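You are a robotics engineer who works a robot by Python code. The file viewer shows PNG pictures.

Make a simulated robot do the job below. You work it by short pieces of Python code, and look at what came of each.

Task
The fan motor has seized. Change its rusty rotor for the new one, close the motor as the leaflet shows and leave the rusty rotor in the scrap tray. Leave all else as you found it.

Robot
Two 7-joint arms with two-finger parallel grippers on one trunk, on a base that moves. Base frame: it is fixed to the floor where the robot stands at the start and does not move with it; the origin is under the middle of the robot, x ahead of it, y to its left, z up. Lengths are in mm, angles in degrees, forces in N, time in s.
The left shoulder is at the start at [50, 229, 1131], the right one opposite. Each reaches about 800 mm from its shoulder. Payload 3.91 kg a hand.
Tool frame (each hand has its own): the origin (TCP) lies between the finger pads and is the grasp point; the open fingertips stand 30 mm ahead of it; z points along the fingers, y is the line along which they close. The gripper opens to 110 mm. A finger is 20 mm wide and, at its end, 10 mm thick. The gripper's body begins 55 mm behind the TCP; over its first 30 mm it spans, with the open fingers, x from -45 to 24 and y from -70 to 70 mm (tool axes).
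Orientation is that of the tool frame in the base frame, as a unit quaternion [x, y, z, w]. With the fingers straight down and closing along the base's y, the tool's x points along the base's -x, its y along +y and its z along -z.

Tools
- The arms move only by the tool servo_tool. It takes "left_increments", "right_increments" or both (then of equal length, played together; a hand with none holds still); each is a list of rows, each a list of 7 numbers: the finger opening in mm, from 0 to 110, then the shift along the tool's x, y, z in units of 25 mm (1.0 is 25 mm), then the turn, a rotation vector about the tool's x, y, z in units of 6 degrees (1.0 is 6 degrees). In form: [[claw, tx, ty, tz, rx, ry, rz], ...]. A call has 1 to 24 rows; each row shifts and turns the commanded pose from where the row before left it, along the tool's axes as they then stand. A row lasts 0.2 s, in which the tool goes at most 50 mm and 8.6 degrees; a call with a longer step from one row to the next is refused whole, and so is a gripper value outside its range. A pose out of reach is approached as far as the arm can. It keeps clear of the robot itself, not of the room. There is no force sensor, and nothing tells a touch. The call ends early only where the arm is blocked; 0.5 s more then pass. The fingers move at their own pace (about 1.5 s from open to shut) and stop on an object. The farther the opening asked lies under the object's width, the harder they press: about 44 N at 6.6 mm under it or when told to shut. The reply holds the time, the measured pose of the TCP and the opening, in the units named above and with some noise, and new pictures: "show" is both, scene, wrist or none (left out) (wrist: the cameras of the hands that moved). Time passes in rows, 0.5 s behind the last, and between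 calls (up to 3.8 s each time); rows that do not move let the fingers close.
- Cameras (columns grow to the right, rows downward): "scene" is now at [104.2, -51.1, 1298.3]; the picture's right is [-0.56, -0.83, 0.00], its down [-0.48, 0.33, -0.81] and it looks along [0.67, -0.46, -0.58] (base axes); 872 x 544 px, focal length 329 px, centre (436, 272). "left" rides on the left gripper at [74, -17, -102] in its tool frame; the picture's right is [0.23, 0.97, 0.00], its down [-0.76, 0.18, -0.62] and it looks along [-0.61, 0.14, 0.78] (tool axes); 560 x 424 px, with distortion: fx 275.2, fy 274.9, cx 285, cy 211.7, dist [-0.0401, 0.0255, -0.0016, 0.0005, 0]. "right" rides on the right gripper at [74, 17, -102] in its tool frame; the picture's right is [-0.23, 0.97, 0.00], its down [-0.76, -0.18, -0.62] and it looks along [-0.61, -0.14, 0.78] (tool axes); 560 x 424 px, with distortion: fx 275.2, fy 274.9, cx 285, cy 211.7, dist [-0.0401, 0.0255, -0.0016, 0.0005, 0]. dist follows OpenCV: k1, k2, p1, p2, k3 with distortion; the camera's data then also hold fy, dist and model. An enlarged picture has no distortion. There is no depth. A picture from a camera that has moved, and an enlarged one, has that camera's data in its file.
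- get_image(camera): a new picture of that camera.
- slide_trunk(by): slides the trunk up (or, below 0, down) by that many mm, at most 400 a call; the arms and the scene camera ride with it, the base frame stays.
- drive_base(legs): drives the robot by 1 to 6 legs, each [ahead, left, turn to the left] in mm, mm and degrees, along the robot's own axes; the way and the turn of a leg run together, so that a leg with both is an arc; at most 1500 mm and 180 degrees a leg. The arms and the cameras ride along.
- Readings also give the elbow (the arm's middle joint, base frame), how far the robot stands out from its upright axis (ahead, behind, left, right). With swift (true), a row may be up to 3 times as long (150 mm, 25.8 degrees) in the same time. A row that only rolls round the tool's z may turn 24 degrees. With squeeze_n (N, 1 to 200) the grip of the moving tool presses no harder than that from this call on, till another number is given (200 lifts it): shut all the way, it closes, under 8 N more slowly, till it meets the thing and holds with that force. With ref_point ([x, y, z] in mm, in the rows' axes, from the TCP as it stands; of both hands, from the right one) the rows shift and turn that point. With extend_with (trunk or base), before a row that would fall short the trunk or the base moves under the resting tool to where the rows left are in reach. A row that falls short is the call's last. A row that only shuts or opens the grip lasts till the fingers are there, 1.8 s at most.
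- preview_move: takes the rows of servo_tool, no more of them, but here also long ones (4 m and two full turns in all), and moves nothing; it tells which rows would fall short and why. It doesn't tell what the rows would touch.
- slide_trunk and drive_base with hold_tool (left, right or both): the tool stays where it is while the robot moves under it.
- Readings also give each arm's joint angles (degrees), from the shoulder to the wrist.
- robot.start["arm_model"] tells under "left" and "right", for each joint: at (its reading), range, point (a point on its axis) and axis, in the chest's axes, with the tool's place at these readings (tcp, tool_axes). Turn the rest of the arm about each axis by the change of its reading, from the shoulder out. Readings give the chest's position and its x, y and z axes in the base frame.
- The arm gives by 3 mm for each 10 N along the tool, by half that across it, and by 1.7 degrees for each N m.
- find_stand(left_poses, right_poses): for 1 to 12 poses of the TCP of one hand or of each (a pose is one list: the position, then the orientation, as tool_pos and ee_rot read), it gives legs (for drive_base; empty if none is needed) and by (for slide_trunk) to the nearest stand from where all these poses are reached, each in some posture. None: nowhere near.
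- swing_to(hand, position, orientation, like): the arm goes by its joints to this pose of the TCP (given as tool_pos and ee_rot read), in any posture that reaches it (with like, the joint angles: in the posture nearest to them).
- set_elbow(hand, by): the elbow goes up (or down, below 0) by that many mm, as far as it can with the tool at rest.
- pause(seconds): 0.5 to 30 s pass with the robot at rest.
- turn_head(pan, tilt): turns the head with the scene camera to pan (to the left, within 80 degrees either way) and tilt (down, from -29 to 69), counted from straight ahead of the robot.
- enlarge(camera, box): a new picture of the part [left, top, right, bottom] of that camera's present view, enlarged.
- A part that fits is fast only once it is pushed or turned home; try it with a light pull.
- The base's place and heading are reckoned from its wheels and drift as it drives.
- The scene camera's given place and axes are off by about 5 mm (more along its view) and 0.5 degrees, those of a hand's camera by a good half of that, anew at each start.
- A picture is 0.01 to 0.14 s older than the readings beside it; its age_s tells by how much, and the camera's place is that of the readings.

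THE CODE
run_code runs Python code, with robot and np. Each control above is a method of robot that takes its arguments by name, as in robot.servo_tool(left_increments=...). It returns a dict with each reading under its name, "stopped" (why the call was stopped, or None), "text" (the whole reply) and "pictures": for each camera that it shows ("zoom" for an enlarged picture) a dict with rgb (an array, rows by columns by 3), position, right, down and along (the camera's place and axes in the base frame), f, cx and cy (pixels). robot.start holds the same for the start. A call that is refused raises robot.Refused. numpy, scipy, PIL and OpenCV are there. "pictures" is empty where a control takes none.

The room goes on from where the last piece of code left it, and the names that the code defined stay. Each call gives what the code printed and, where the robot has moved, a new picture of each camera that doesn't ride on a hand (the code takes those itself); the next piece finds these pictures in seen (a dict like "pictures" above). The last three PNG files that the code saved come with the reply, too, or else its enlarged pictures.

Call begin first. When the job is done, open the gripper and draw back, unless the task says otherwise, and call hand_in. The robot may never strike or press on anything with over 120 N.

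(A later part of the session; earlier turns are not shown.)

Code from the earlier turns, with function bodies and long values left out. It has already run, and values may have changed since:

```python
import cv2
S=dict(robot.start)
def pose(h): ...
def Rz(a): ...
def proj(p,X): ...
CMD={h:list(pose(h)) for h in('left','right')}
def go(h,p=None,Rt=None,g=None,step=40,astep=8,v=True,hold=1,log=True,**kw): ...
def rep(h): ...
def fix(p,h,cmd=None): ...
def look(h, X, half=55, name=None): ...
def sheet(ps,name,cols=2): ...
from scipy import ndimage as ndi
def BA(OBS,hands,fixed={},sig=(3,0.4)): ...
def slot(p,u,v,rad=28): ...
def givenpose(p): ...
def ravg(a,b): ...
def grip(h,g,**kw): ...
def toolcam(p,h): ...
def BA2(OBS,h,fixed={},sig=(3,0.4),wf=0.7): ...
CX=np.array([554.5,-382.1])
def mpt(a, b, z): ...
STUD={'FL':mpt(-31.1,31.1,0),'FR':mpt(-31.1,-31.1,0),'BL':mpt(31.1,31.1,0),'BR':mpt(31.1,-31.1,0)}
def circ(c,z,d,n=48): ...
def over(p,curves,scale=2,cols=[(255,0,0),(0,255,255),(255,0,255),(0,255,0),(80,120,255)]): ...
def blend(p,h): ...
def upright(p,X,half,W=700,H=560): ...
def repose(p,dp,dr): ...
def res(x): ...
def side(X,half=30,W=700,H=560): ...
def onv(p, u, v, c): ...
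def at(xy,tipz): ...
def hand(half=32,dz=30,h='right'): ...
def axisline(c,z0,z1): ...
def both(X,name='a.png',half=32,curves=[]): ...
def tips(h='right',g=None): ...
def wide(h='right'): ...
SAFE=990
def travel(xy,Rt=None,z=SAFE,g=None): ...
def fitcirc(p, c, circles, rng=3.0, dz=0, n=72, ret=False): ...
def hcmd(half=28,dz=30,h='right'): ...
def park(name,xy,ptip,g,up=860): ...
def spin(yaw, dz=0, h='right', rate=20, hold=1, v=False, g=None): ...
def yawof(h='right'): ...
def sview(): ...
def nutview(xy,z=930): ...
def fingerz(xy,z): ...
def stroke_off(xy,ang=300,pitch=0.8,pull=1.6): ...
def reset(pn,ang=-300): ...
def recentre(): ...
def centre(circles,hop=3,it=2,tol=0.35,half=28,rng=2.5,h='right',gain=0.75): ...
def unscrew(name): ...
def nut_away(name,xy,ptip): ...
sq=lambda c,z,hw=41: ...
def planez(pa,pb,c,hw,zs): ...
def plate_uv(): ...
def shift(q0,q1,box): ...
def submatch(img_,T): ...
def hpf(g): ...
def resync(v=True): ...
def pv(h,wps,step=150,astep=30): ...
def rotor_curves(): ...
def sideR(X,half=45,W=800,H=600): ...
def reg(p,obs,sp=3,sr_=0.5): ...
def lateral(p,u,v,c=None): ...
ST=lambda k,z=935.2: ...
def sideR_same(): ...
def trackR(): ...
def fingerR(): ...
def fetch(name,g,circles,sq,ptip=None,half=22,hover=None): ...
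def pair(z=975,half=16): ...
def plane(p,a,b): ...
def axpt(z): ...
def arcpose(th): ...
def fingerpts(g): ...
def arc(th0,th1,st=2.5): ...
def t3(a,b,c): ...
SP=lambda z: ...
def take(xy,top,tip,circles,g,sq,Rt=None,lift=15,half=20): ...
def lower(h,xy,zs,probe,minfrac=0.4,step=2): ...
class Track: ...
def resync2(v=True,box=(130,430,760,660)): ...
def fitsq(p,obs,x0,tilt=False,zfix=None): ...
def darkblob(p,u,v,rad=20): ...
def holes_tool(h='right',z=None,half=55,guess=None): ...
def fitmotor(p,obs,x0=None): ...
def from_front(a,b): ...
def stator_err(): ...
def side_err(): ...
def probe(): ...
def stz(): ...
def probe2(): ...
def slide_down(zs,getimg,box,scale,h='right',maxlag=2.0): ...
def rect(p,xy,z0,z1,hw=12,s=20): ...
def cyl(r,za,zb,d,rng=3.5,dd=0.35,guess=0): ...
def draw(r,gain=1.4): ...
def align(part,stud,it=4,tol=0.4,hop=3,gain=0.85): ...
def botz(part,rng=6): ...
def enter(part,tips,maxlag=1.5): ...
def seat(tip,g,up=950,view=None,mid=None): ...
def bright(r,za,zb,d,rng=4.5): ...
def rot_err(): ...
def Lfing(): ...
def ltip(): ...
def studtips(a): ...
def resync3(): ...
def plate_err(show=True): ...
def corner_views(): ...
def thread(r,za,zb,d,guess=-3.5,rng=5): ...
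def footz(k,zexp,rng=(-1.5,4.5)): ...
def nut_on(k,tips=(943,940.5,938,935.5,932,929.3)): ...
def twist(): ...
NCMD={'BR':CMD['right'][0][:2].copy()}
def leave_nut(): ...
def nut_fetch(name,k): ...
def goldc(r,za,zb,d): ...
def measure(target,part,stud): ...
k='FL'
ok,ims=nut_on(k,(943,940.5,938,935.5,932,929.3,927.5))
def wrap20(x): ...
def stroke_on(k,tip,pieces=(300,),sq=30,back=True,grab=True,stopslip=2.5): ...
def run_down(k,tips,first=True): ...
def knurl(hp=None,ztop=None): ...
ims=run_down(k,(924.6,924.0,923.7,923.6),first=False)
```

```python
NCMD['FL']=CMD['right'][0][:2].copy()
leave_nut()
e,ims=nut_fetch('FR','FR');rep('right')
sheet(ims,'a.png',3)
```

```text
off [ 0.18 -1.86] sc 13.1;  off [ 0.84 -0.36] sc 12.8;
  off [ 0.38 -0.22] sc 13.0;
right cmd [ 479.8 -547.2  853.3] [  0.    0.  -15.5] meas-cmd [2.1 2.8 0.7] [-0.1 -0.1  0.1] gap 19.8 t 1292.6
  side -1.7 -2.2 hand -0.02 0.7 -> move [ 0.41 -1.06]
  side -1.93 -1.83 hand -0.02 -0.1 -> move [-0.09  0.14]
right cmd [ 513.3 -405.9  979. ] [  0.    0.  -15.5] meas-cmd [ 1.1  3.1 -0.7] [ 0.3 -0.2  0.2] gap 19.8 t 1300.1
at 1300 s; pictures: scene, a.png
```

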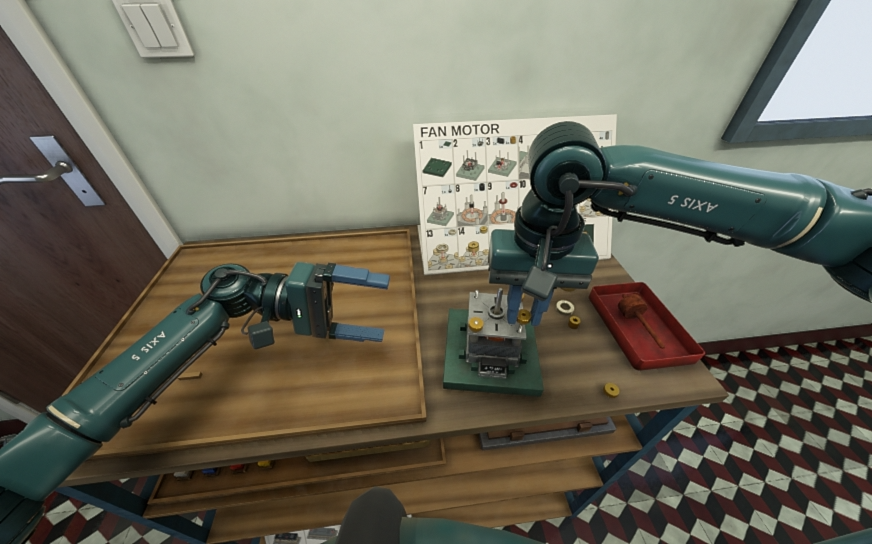

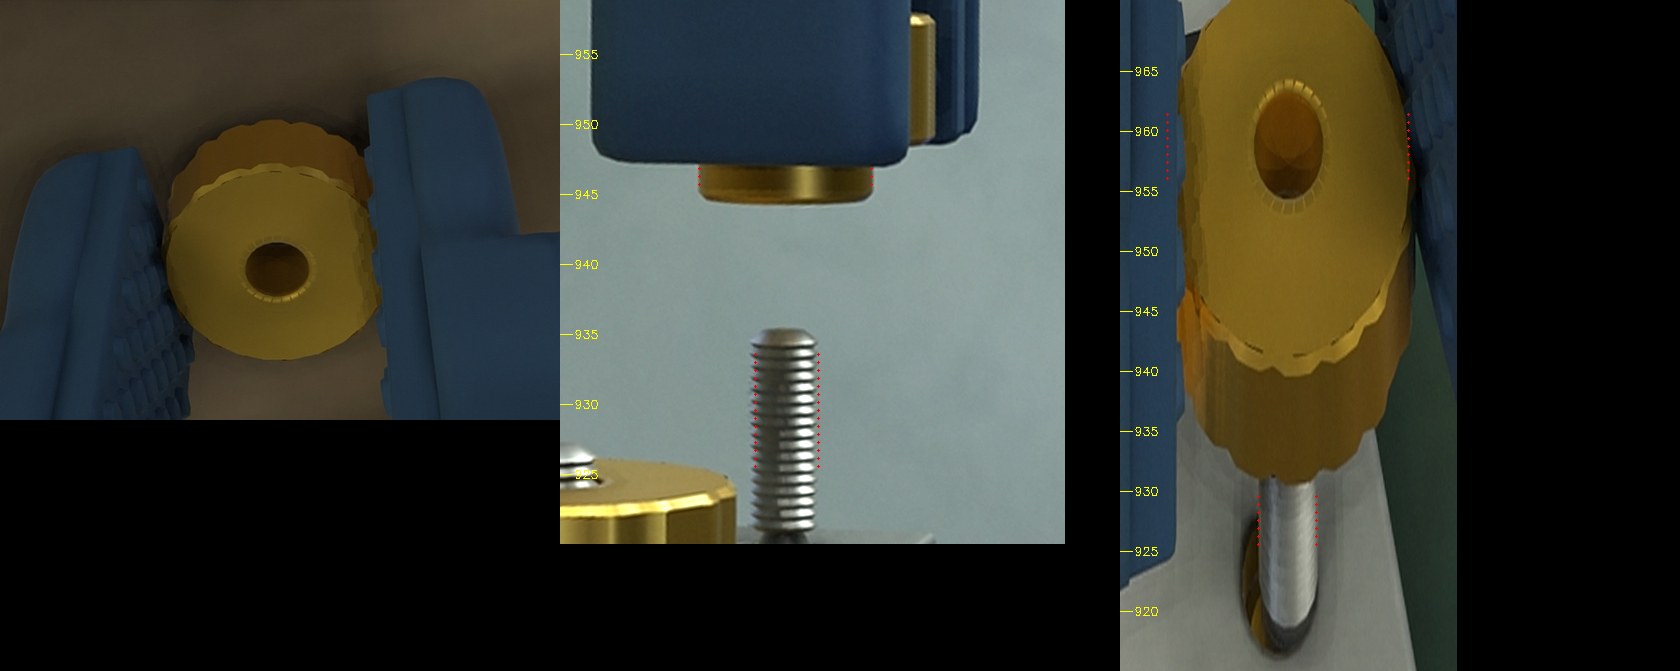

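```python
def footz(k,zexp,rng=(-1.5,4.5)):
    xy=STUD[k][:2]
    sv=side([*xy,zexp+2],13,600,520);r=rect(sv,xy,zexp-8,zexp+13,14,14)
    im=r['rgb'].astype(np.float32);s=r['s'];l=np.arange(im.shape[1])/s-r['hw']
    gold=(im[...,0]>im[...,2]*1.7+6)&(im[...,1]>im[...,2]*1.3+3)
    cols=np.where((l>4.0)&(l<5.6))[0] if k=='FR' else np.where((np.abs(l)>3.0)&(np.abs(l)<5.0))[0];z=r['z1']-np.arange(im.shape[0])/s
    fr=ndi.uniform_filter1d(gold[:,cols].mean(1),3);idx=np.where(fr>0.5)[0]
    zb=z[idx.max()] if len(idx) else np.nan
    d=draw(r)
    if len(idx): cv2.line(d,(40,int(idx.max())),(80,int(idx.max())),(0,255,0),1)
    return zb,d
k='FR'
ok,ims=nut_on(k,(943,940.5,938,935.5,932,929.3,927.5));print(ok)
if ok:
    ok2,im2=nut_on(k,(926.5,925.7));ims+=im2
sheet(ims,'a.png',5)
```

```text
tip 943 foot 939.0 lag 0.0 [ 1.6  2.9 -0.4]
  tip 940.5 foot 936.3 lag -0.1 [1.3 3.3 0.2]
  tip 938 foot 933.6 lag -0.4 [ 0.7  2.2 -1. ]
  tip 935.5 foot 930.9 lag -0.6 [1.3 2.5 0.2]
  tip 932 foot 927.0 lag -1.0 [ 0.4  3.1 -1.1]
  tip 929.3 foot 924.2 lag -1.1 [ 0.8  2.7 -0.3]
  tip 927.5 foot 923.0 lag -0.5 [ 0.9  2.2 -0.3]
True
  tip 926.5 foot 922.9 lag 0.0 [0.9 2.3 0.7]
  tip 925.7 foot 922.9 lag 0.8 [0.9 2.3 1.5]
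at 1305 s; pictures: scene, a.png
```

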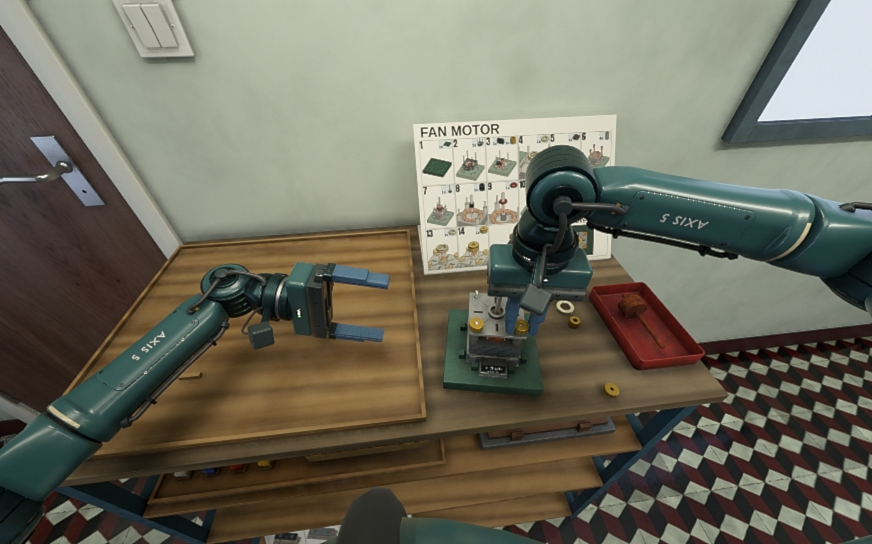

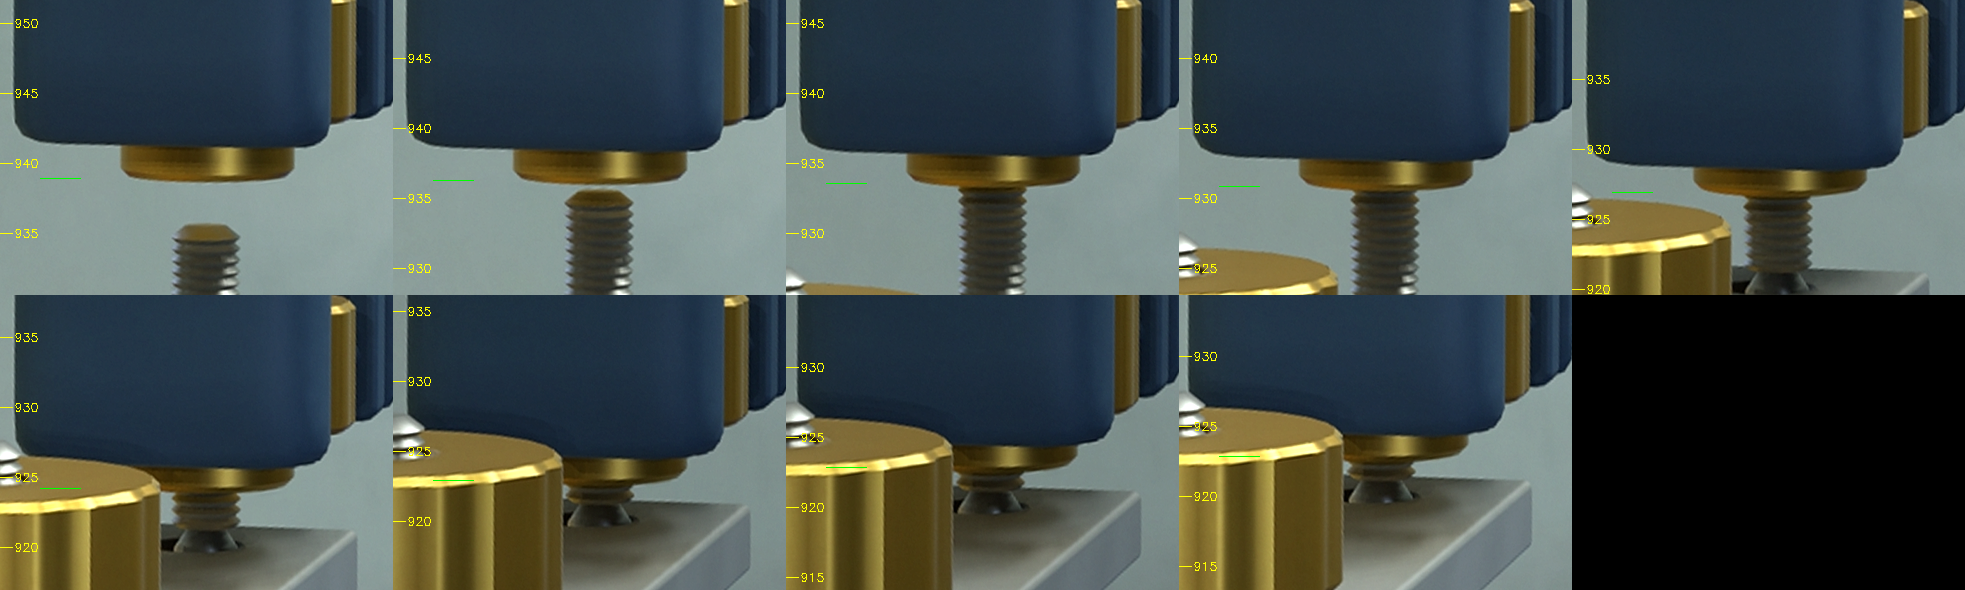

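```python
ims=run_down(k,(926.2,925.6,925.0,924.4,924.2))
sheet([cv2.resize(i['rgb'],None,fx=.7,fy=.7) if isinstance(i,dict) else i for i in ims[-9:]],'a.png',3)
```

```text
gap 20.0 turned 240 slip [(-1.9, 0.12, 0.04)] foot 922.5 [1.9 2.5 1.6] t 1310.2
gap 19.7 turned 300 slip [(-0.5, 0.12, 0.06), (-1.6, 0.13, 0.04)] foot 921.86 [ 2.2  0.6 -1.1] t 1320.3
gap 19.6 turned 300 slip [(-0.8, 0.19, 0.06), (-1.9, 0.16, 0.29)] foot 921.14 [1.9 3.1 0.6] t 1331.6
gap 19.6 turned 300 slip [(-0.9, 0.17, 0.13), (-2.7, 0.17, 0.29)] foot 919.71 [ 2.9  1.7 -1.6] t 1342.5
at 1346 s; pictures: scene, a.png
```

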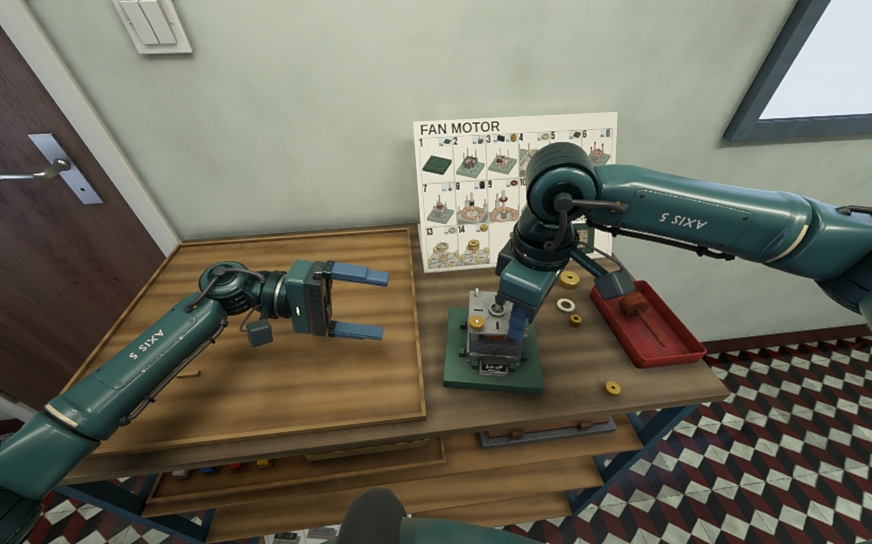

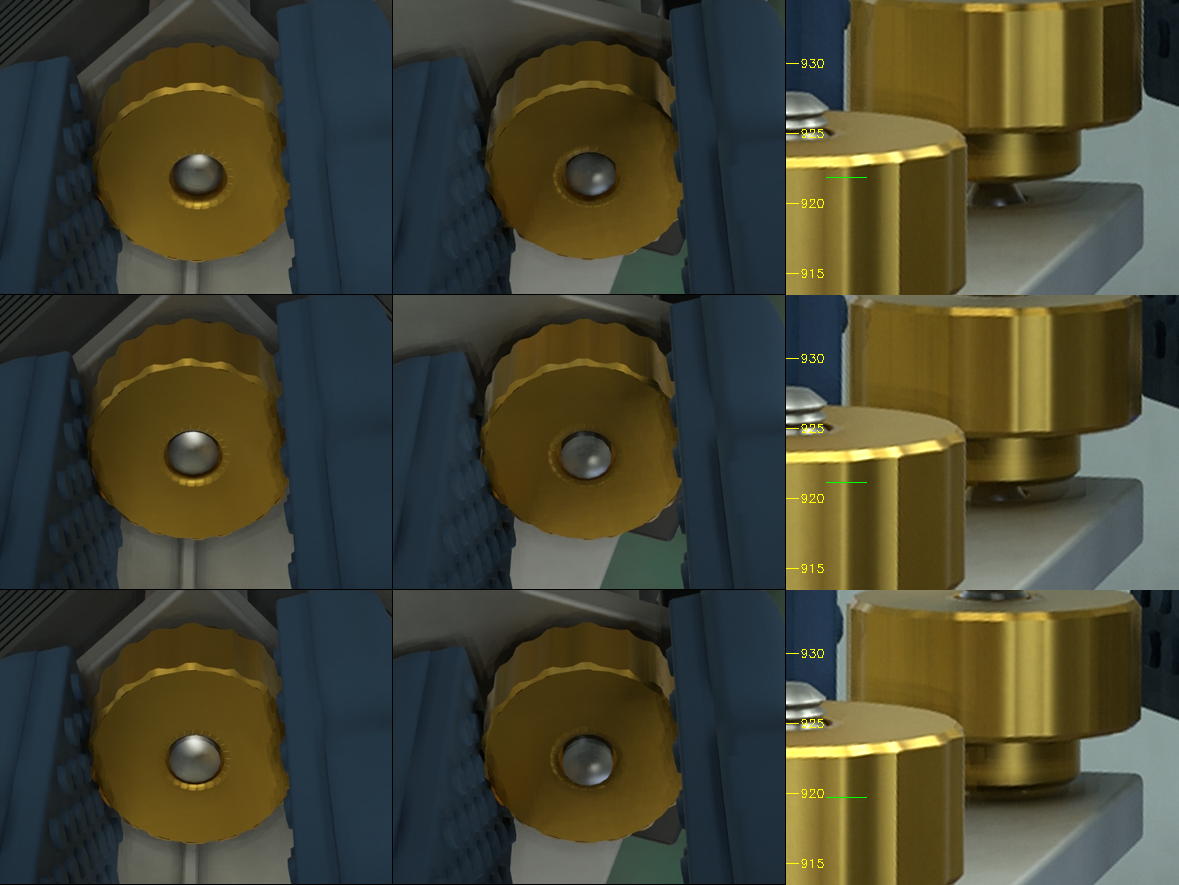

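```python
ims=[]
for tip in (924.6,924.3,924.3):
    sl,im=stroke_on(k,tip,(100,100,100),stopslip=4.0);ims+=im
    if sl: break
sheet([cv2.resize(i['rgb'],None,fx=.7,fy=.7) if isinstance(i,dict) else i for i in ims[-9:]],'a.png',3)
```

```text
gap 19.6 turned 300 slip [(0.2, 0.13, 0.22), (-0.8, 0.15, -0.01), (-1.5, 0.15, 0.2)] foot 919.5 [ 2.6  1.2 -0.4] t 1353.0
gap 19.8 turned 200 slip [(0.3, 0.13, 0.47), (-9.0, 0.09, 0.32)] foot 919.5 [ 1.1  1.8 -1.5] t 1362.0
at 1365 s; pictures: scene, a.png
```

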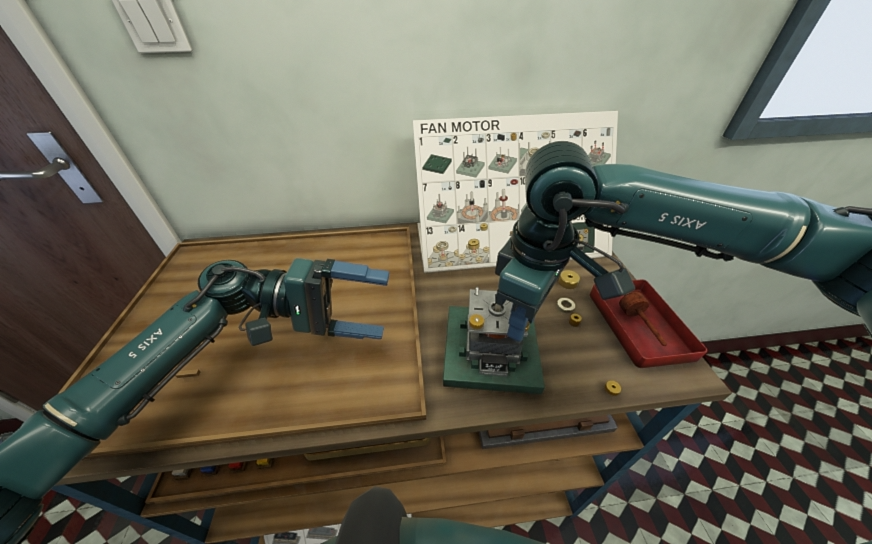

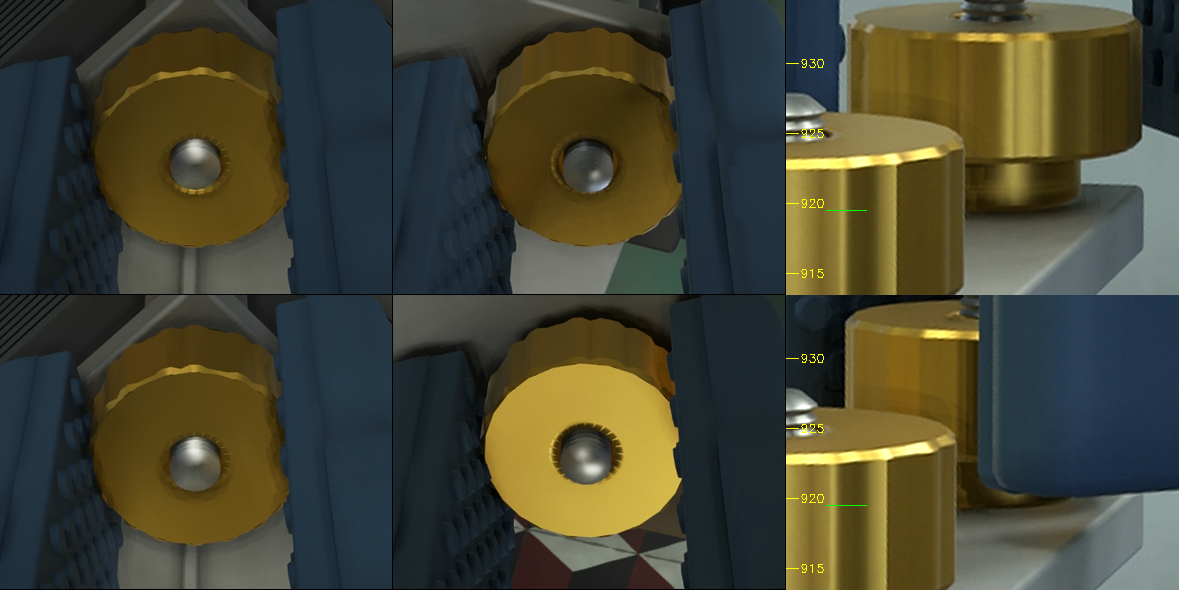

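```python
NCMD['FR']=CMD['right'][0][:2].copy()
leave_nut()
e,ims=nut_fetch('BL','BL');rep('right')
sheet(ims,'a.png',3)
```

```text
off [ 0.24 -0.84] sc 12.1;  off [-0.54 -0.36] sc 11.7;
  off [ 1.28 -0.46] sc 11.2;  off [-1.3   0.08] sc 11.2;  off [-0.1   0.86] sc 12.0;
right cmd [ 447.9 -542.7  853.3] [  0.    0.  -15.5] meas-cmd [ 3.   1.4 -1.1] [0.3 0.2 0.3] gap 20.2 t 1377.7
  side -1.48 -3.33 hand 0.34 0.65 -> move [ 2.15 -1.58]
  side -1.95 -2.05 hand 0.34 0.9 -> move [ 0.24 -0.78]
  side -1.85 -1.95 hand 0.31 0.75 -> move [ 0.21 -0.63]
right cmd [ 591.1 -363.8  979. ] [  0.    0.  -15.5] meas-cmd [ 2.   3.  -0.1] [0.3 0.2 0.3] gap 20.1 t 1386.6
at 1387 s; pictures: scene, a.png
```

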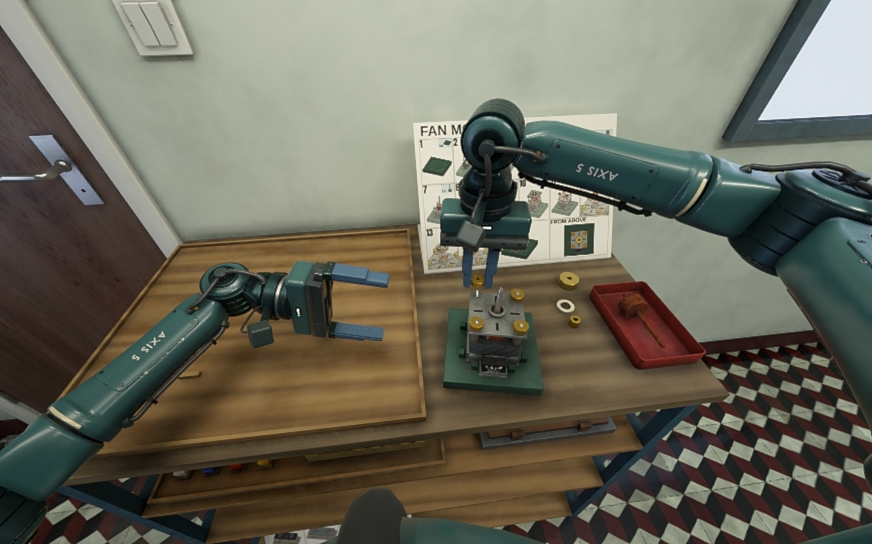

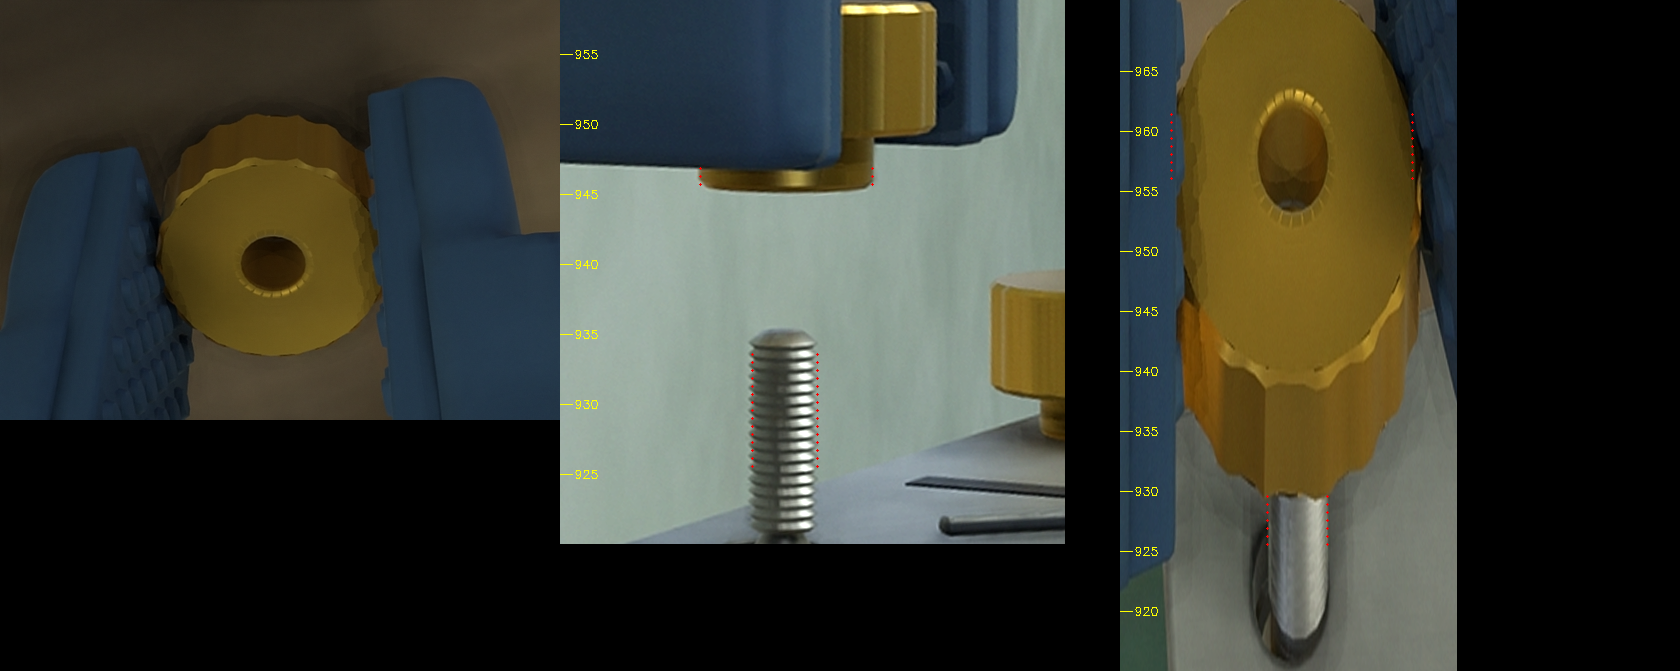

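```python
k='BL'
go('right',CMD['right'][0]+[0.2,-0.4,0],v=False,hold=0)
ok,ims=nut_on(k,(943,940.5,938,935.5,932,929.3,927.5));print(ok)
if ok:
    ok2,im2=nut_on(k,(926.3,925.4));ims+=im2
sheet(ims,'a.png',5)
```

```text
tip 943 foot 940.1 lag 0.0 [ 0.4  2.5 -0.2]
  tip 940.5 foot 938.0 lag 0.4 [0.9 2.8 0.8]
  tip 938 foot 935.6 lag 0.4 [0.  2.3 1.7]
  tip 935.5 foot 932.0 lag -0.6 [ 1.9  2.4 -0.9]
  tip 932 foot 928.8 lag -0.3 [1.9 2.2 0.8]
  tip 929.3 foot 925.9 lag -0.6 [2.7 3.6 0.5]
  tip 927.5 foot 923.0 lag -1.6 [ 2.4  4.  -1. ]
True
  tip 926.3 foot 923.0 lag 0.0 [2.4 4.  0.2]
  tip 925.4 foot 922.9 lag 0.8 [2.4 4.  1.1]
at 1393 s; pictures: scene, a.png
```

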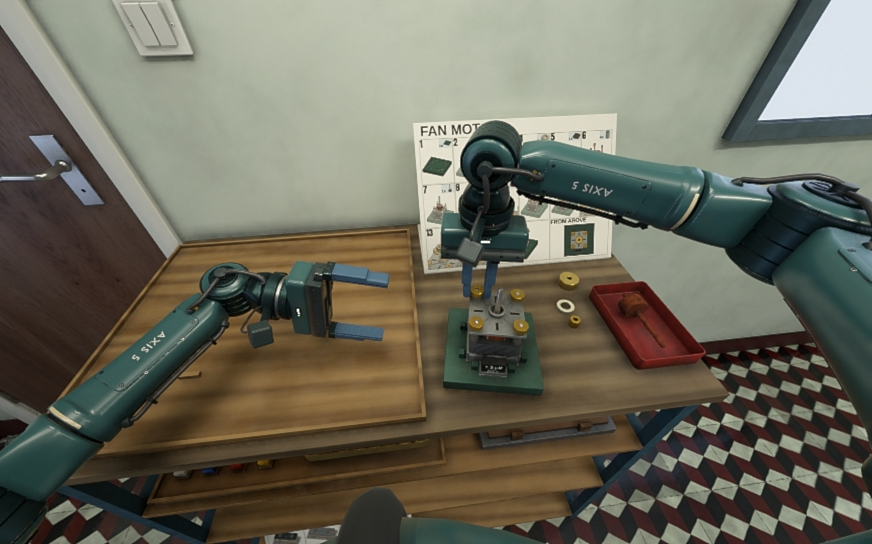

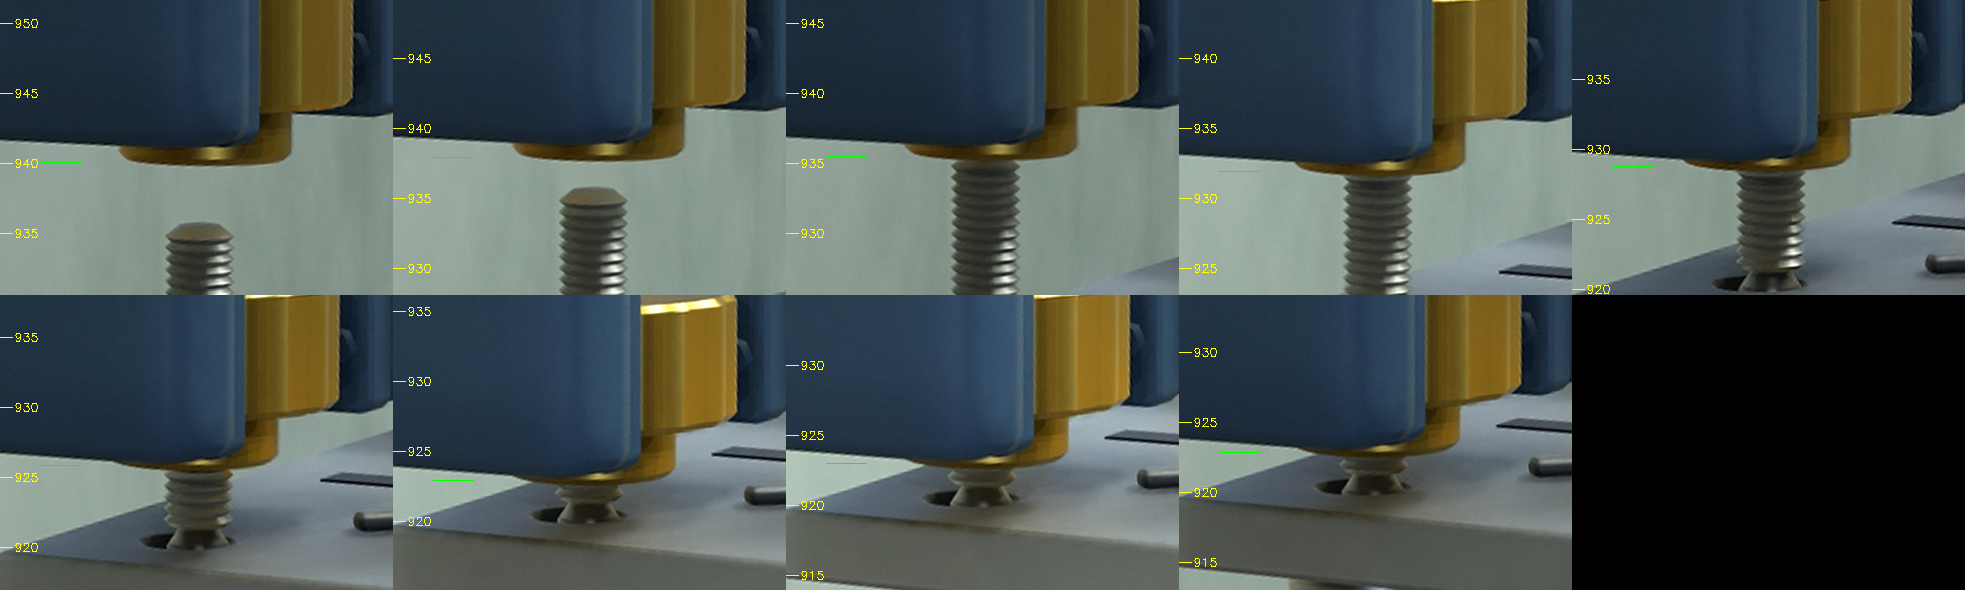

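```python
sl,ims=stroke_on(k,None,(240,),grab=False,stopslip=4)
for tip,pc in ((926.4,(150,150)),(925.8,(150,150)),(925.2,(150,150)),(924.7,(100,)*3),(924.5,(100,)*3)):
    sl,im=stroke_on(k,tip,pc,stopslip=4.0);ims+=im
    if sl: break
sheet([cv2.resize(i['rgb'],None,fx=.7,fy=.7) if isinstance(i,dict) else i for i in ims[-9:]],'a.png',3)
```

```text
gap 20.0 turned 240 slip [(0.4, 0.15, 0.04)] foot 922.43 [1.7 2.7 0.7] t 1397.4
gap 19.9 turned 300 slip [(-0.2, 0.13, 0.23), (-0.5, 0.12, 0.45)] foot 921.86 [ 1.8  3.  -1.4] t 1409.1
gap 19.8 turned 300 slip [(0.0, 0.12, 0.23), (0.4, 0.11, 0.04)] foot 921.14 [0.7 2.1 0. ] t 1419.1
gap 20.1 turned 300 slip [(-0.2, 0.11, -0.19), (-0.1, 0.13, 0.29)] foot 919.64 [ 1.4  3.6 -1.5] t 1430.5
gap 19.7 turned 300 slip [(0.3, 0.14, 0.22), (0.3, 0.13, 0.21), (0.4, 0.14, 0.13)] foot 919.57 [ 1.6  2.7 -0.6] t 1442.6
gap 20.1 turned 200 slip [(-1.5, 0.17, 0.47), (-3.0, 0.17, 0.32)] foot 919.14 [ 0.2  3.  -1.7] t 1451.6
at 1454 s; pictures: scene, a.png
```

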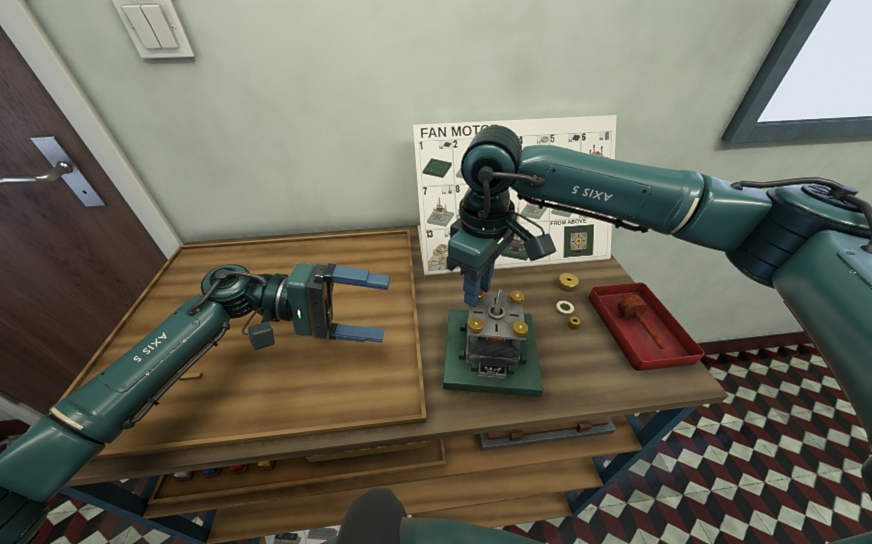

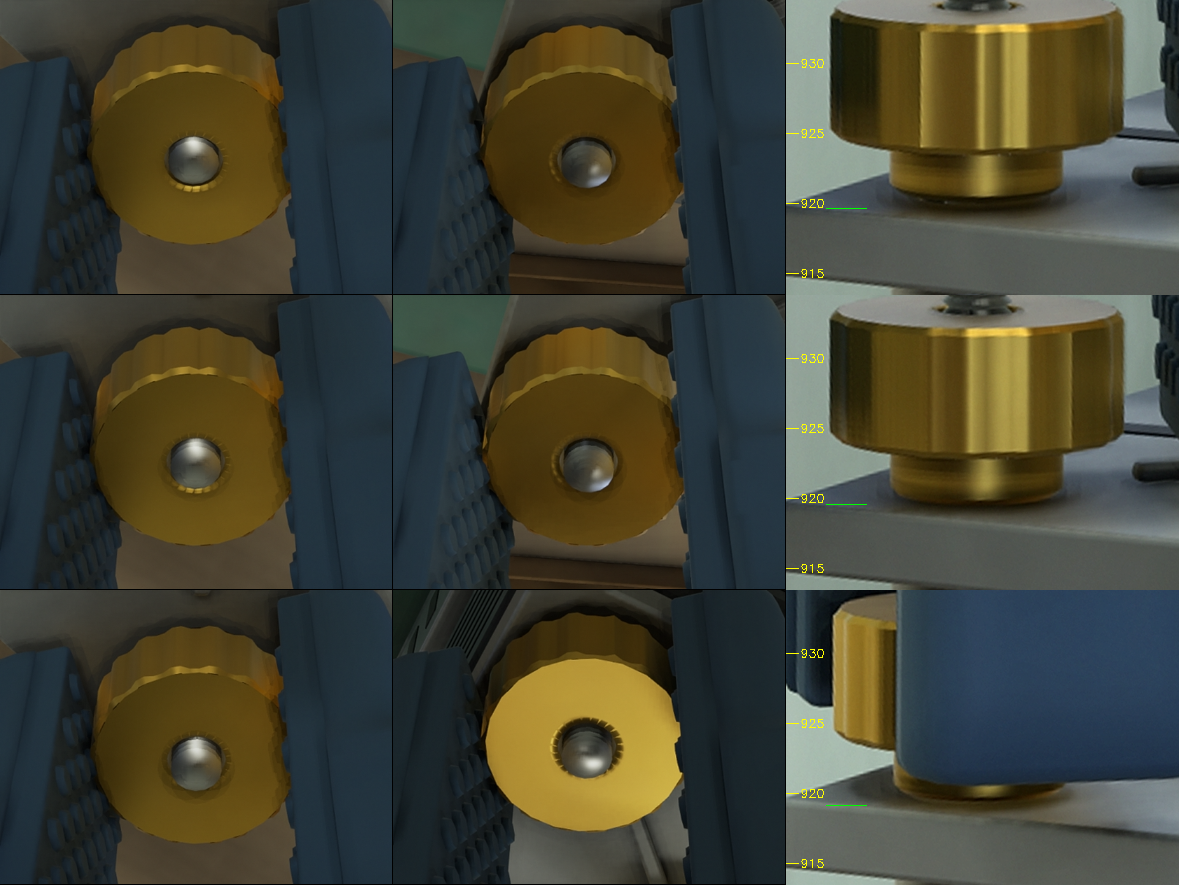

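```python
NCMD['BL']=CMD['right'][0][:2].copy()
def wphase():
    a=knurl(ztop=933.8);return wrap20(a[0]+a[2]),a
def snug(k,sq=45,n=4,da=7):
    w0,a=wphase();y0=yawof();h0=a[4];c0=a[3]
    grip('right',0,squeeze_n=sq);w1,_=wphase();out=[];wp=w1
    for i in range(n):
        spin(-da,rate=4,hold=1);w,a=wphase();out.append((float(round(wrap20(w-wp),1)),float(round(a[1],2)),round(twist(),2)));wp=w
    grip('right',28);spin(n*da,rate=15,hold=1);w2,a=wphase()
    print(k,'centre',np.round(c0,1),'nut turned per',da,'deg:',out,'net (mod 20)',round(wrap20(w2-w0),1))
    return [h0,a[4]]
j0=look('scene',[*CX,850],110)
ims=snug('BL')
j1=look('scene',[*CX,850],110)
sheet(ims+[j0,j1],'a.png',2)
```

```text
BL centre [-0.4  0.4] nut turned per 7 deg: [(-1.4, 0.13, 0.67), (-2.9, 0.12, 0.35), (-7.1, 0.12, 0.63), (-6.0, 0.12, 0.64)] net (mod 20) 2.5
at 1459 s; pictures: scene, a.png
```

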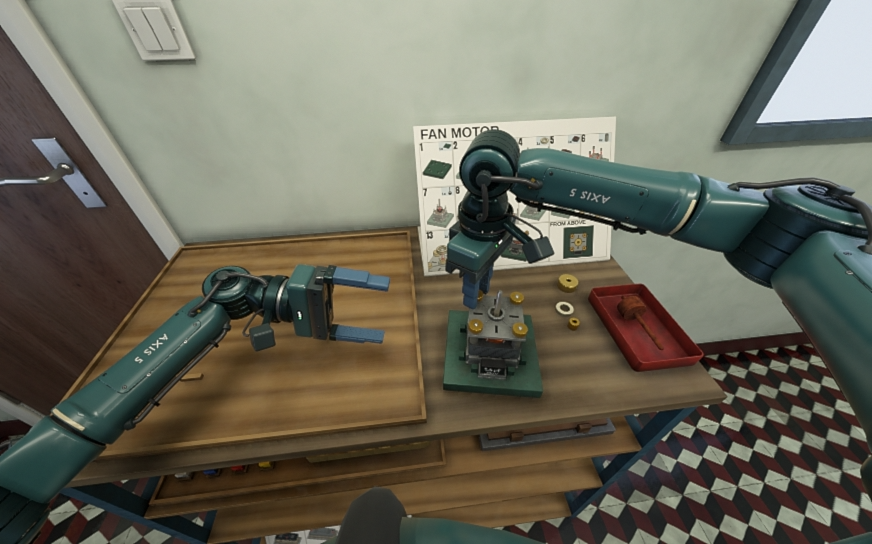

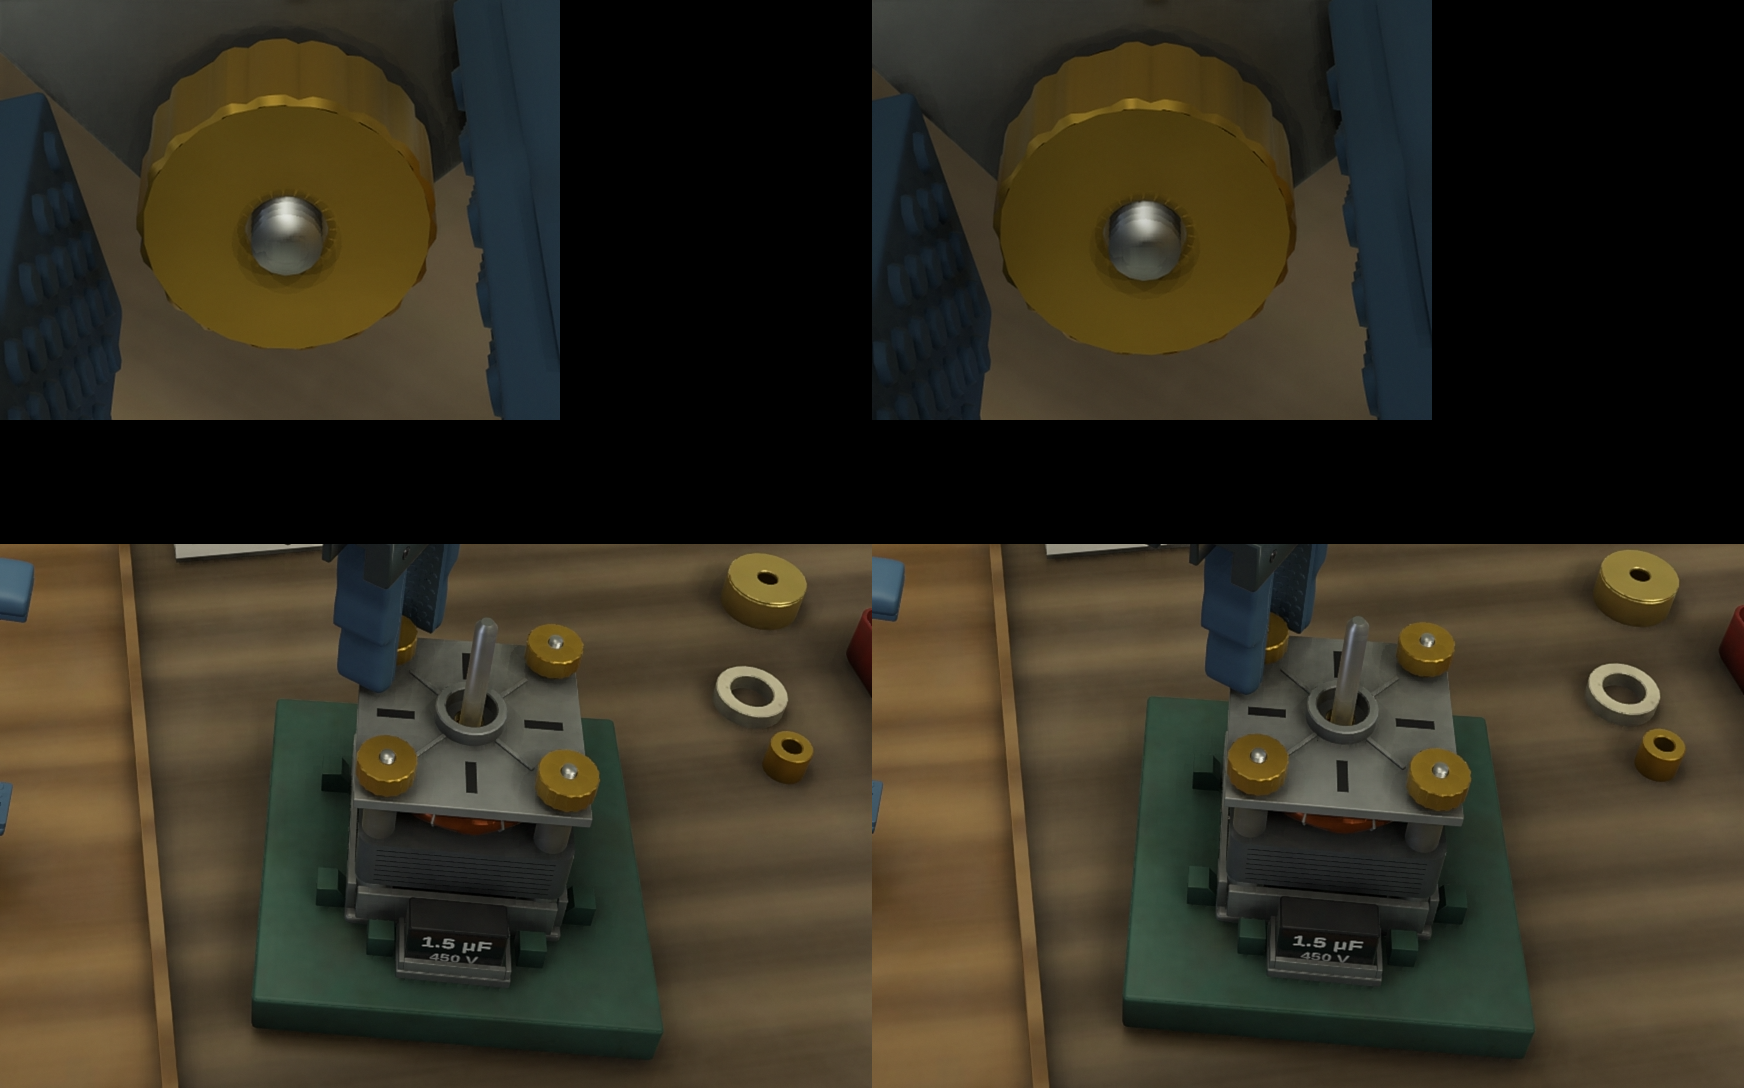

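```python
ims=snug('BL',n=10)
zb,d=footz('BL',921.5)
sheet(ims+[d],'a.png',3)
```

```text
BL centre [ 0.4 -0.3] nut turned per 7 deg: [(-6.7, 0.13, 0.57), (-7.4, 0.12, 0.57), (-6.8, 0.12, 0.87), (-7.1, 0.12, 0.64), (-7.3, 0.12, 0.94), (-6.6, 0.11, 0.94), (-7.2, 0.11, 0.95), (-1.9, 0.11, 0.95), (-0.2, 0.12, 0.67), (-0.6, 0.11, 0.54)] net (mod 20) 9.6
at 1470 s; pictures: scene, a.png
```

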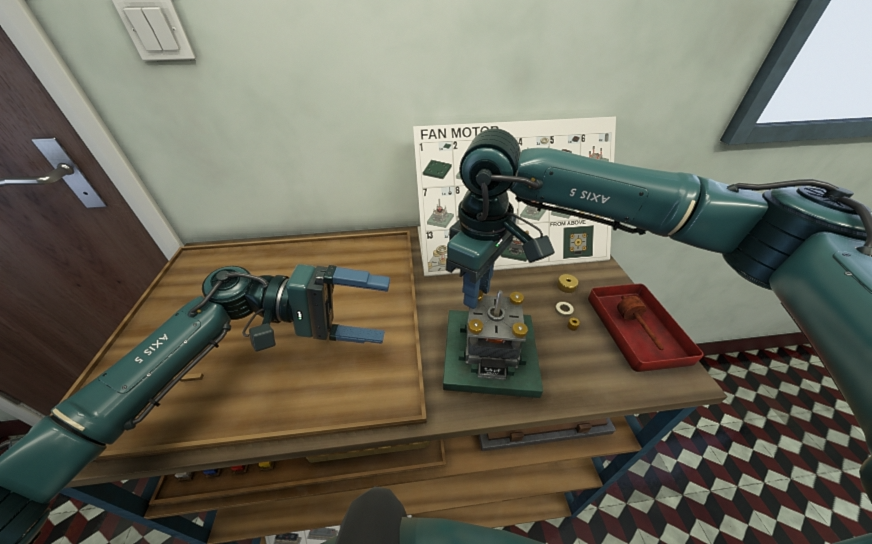

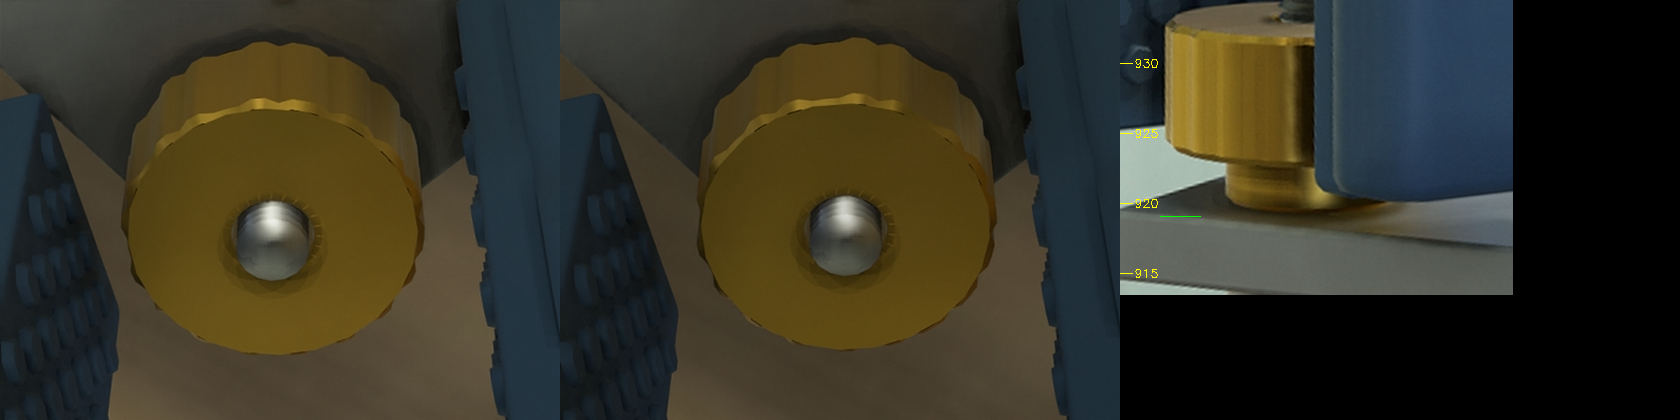

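```python
def snug2(k,sq=45,da=7,nmax=26):
    w0,a=wphase();h0=a[4];c0=a[3]
    grip('right',0,squeeze_n=sq);wp,_=wphase();out=[];tw=[]
    for i in range(nmax):
        spin(-da,rate=4,hold=1);w,a=wphase();out.append(float(round(wrap20(w-wp),1)));tw.append(round(twist(),1));wp=w
        if i>=3 and max(abs(out[-1]),abs(out[-2]),abs(out[-3]))<2.2: break
    grip('right',28);spin((i+1)*da,rate=20,hold=1)
    print(k,'centre',np.round(c0,1),'turned',round(sum(out)),out,'twist',tw)
    return [h0,hcmd(15,24)]
def to_nut(k,tip=924.6):
    go('right',at(CMD['right'][0],945),step=6,hold=0,v=False)
    go('right',at(CMD['right'][0],SAFE),step=25,hold=0,v=False)
    go('right',at(NCMD[k],SAFE),step=30,hold=0,v=False,g=30)
    go('right',at(NCMD[k],950),step=15,hold=0,v=False)
    go('right',at(NCMD[k],938),step=5,hold=2,v=False)
    centre([(933.8,20.1)],half=22,it=1,tol=0.8,rng=3.5)
    go('right',at(CMD['right'][0],tip),step=4,hold=2,v=False)
    centre([(933.8,20.1)],half=16,it=2,tol=0.6)
ims=[]
to_nut('FR');ims+=snug2('FR')
sheet(ims+[look('scene',[*CX,850],110)],'a.png',2)
```

```text
off [1.42 0.22] sc 9.8;  off [-0.98  0.28] sc 9.9;
  off [-0.94  0.38] sc 9.2;  off [0.2  0.26] sc 9.9;
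FR centre [0.2 0.3] turned -52 [-0.7, -0.5, -1.6, -6.0, -6.2, -7.1, -6.4, -7.2, -6.4, -6.4, -0.6, -1.6, -1.0] twist [0.5, 0.5, 0.7, 0.9, 0.7, 0.9, 0.7, 0.5, 0.7, 0.7, 0.3, 0.5, 0.5]
at 1492 s; pictures: scene, a.png
```

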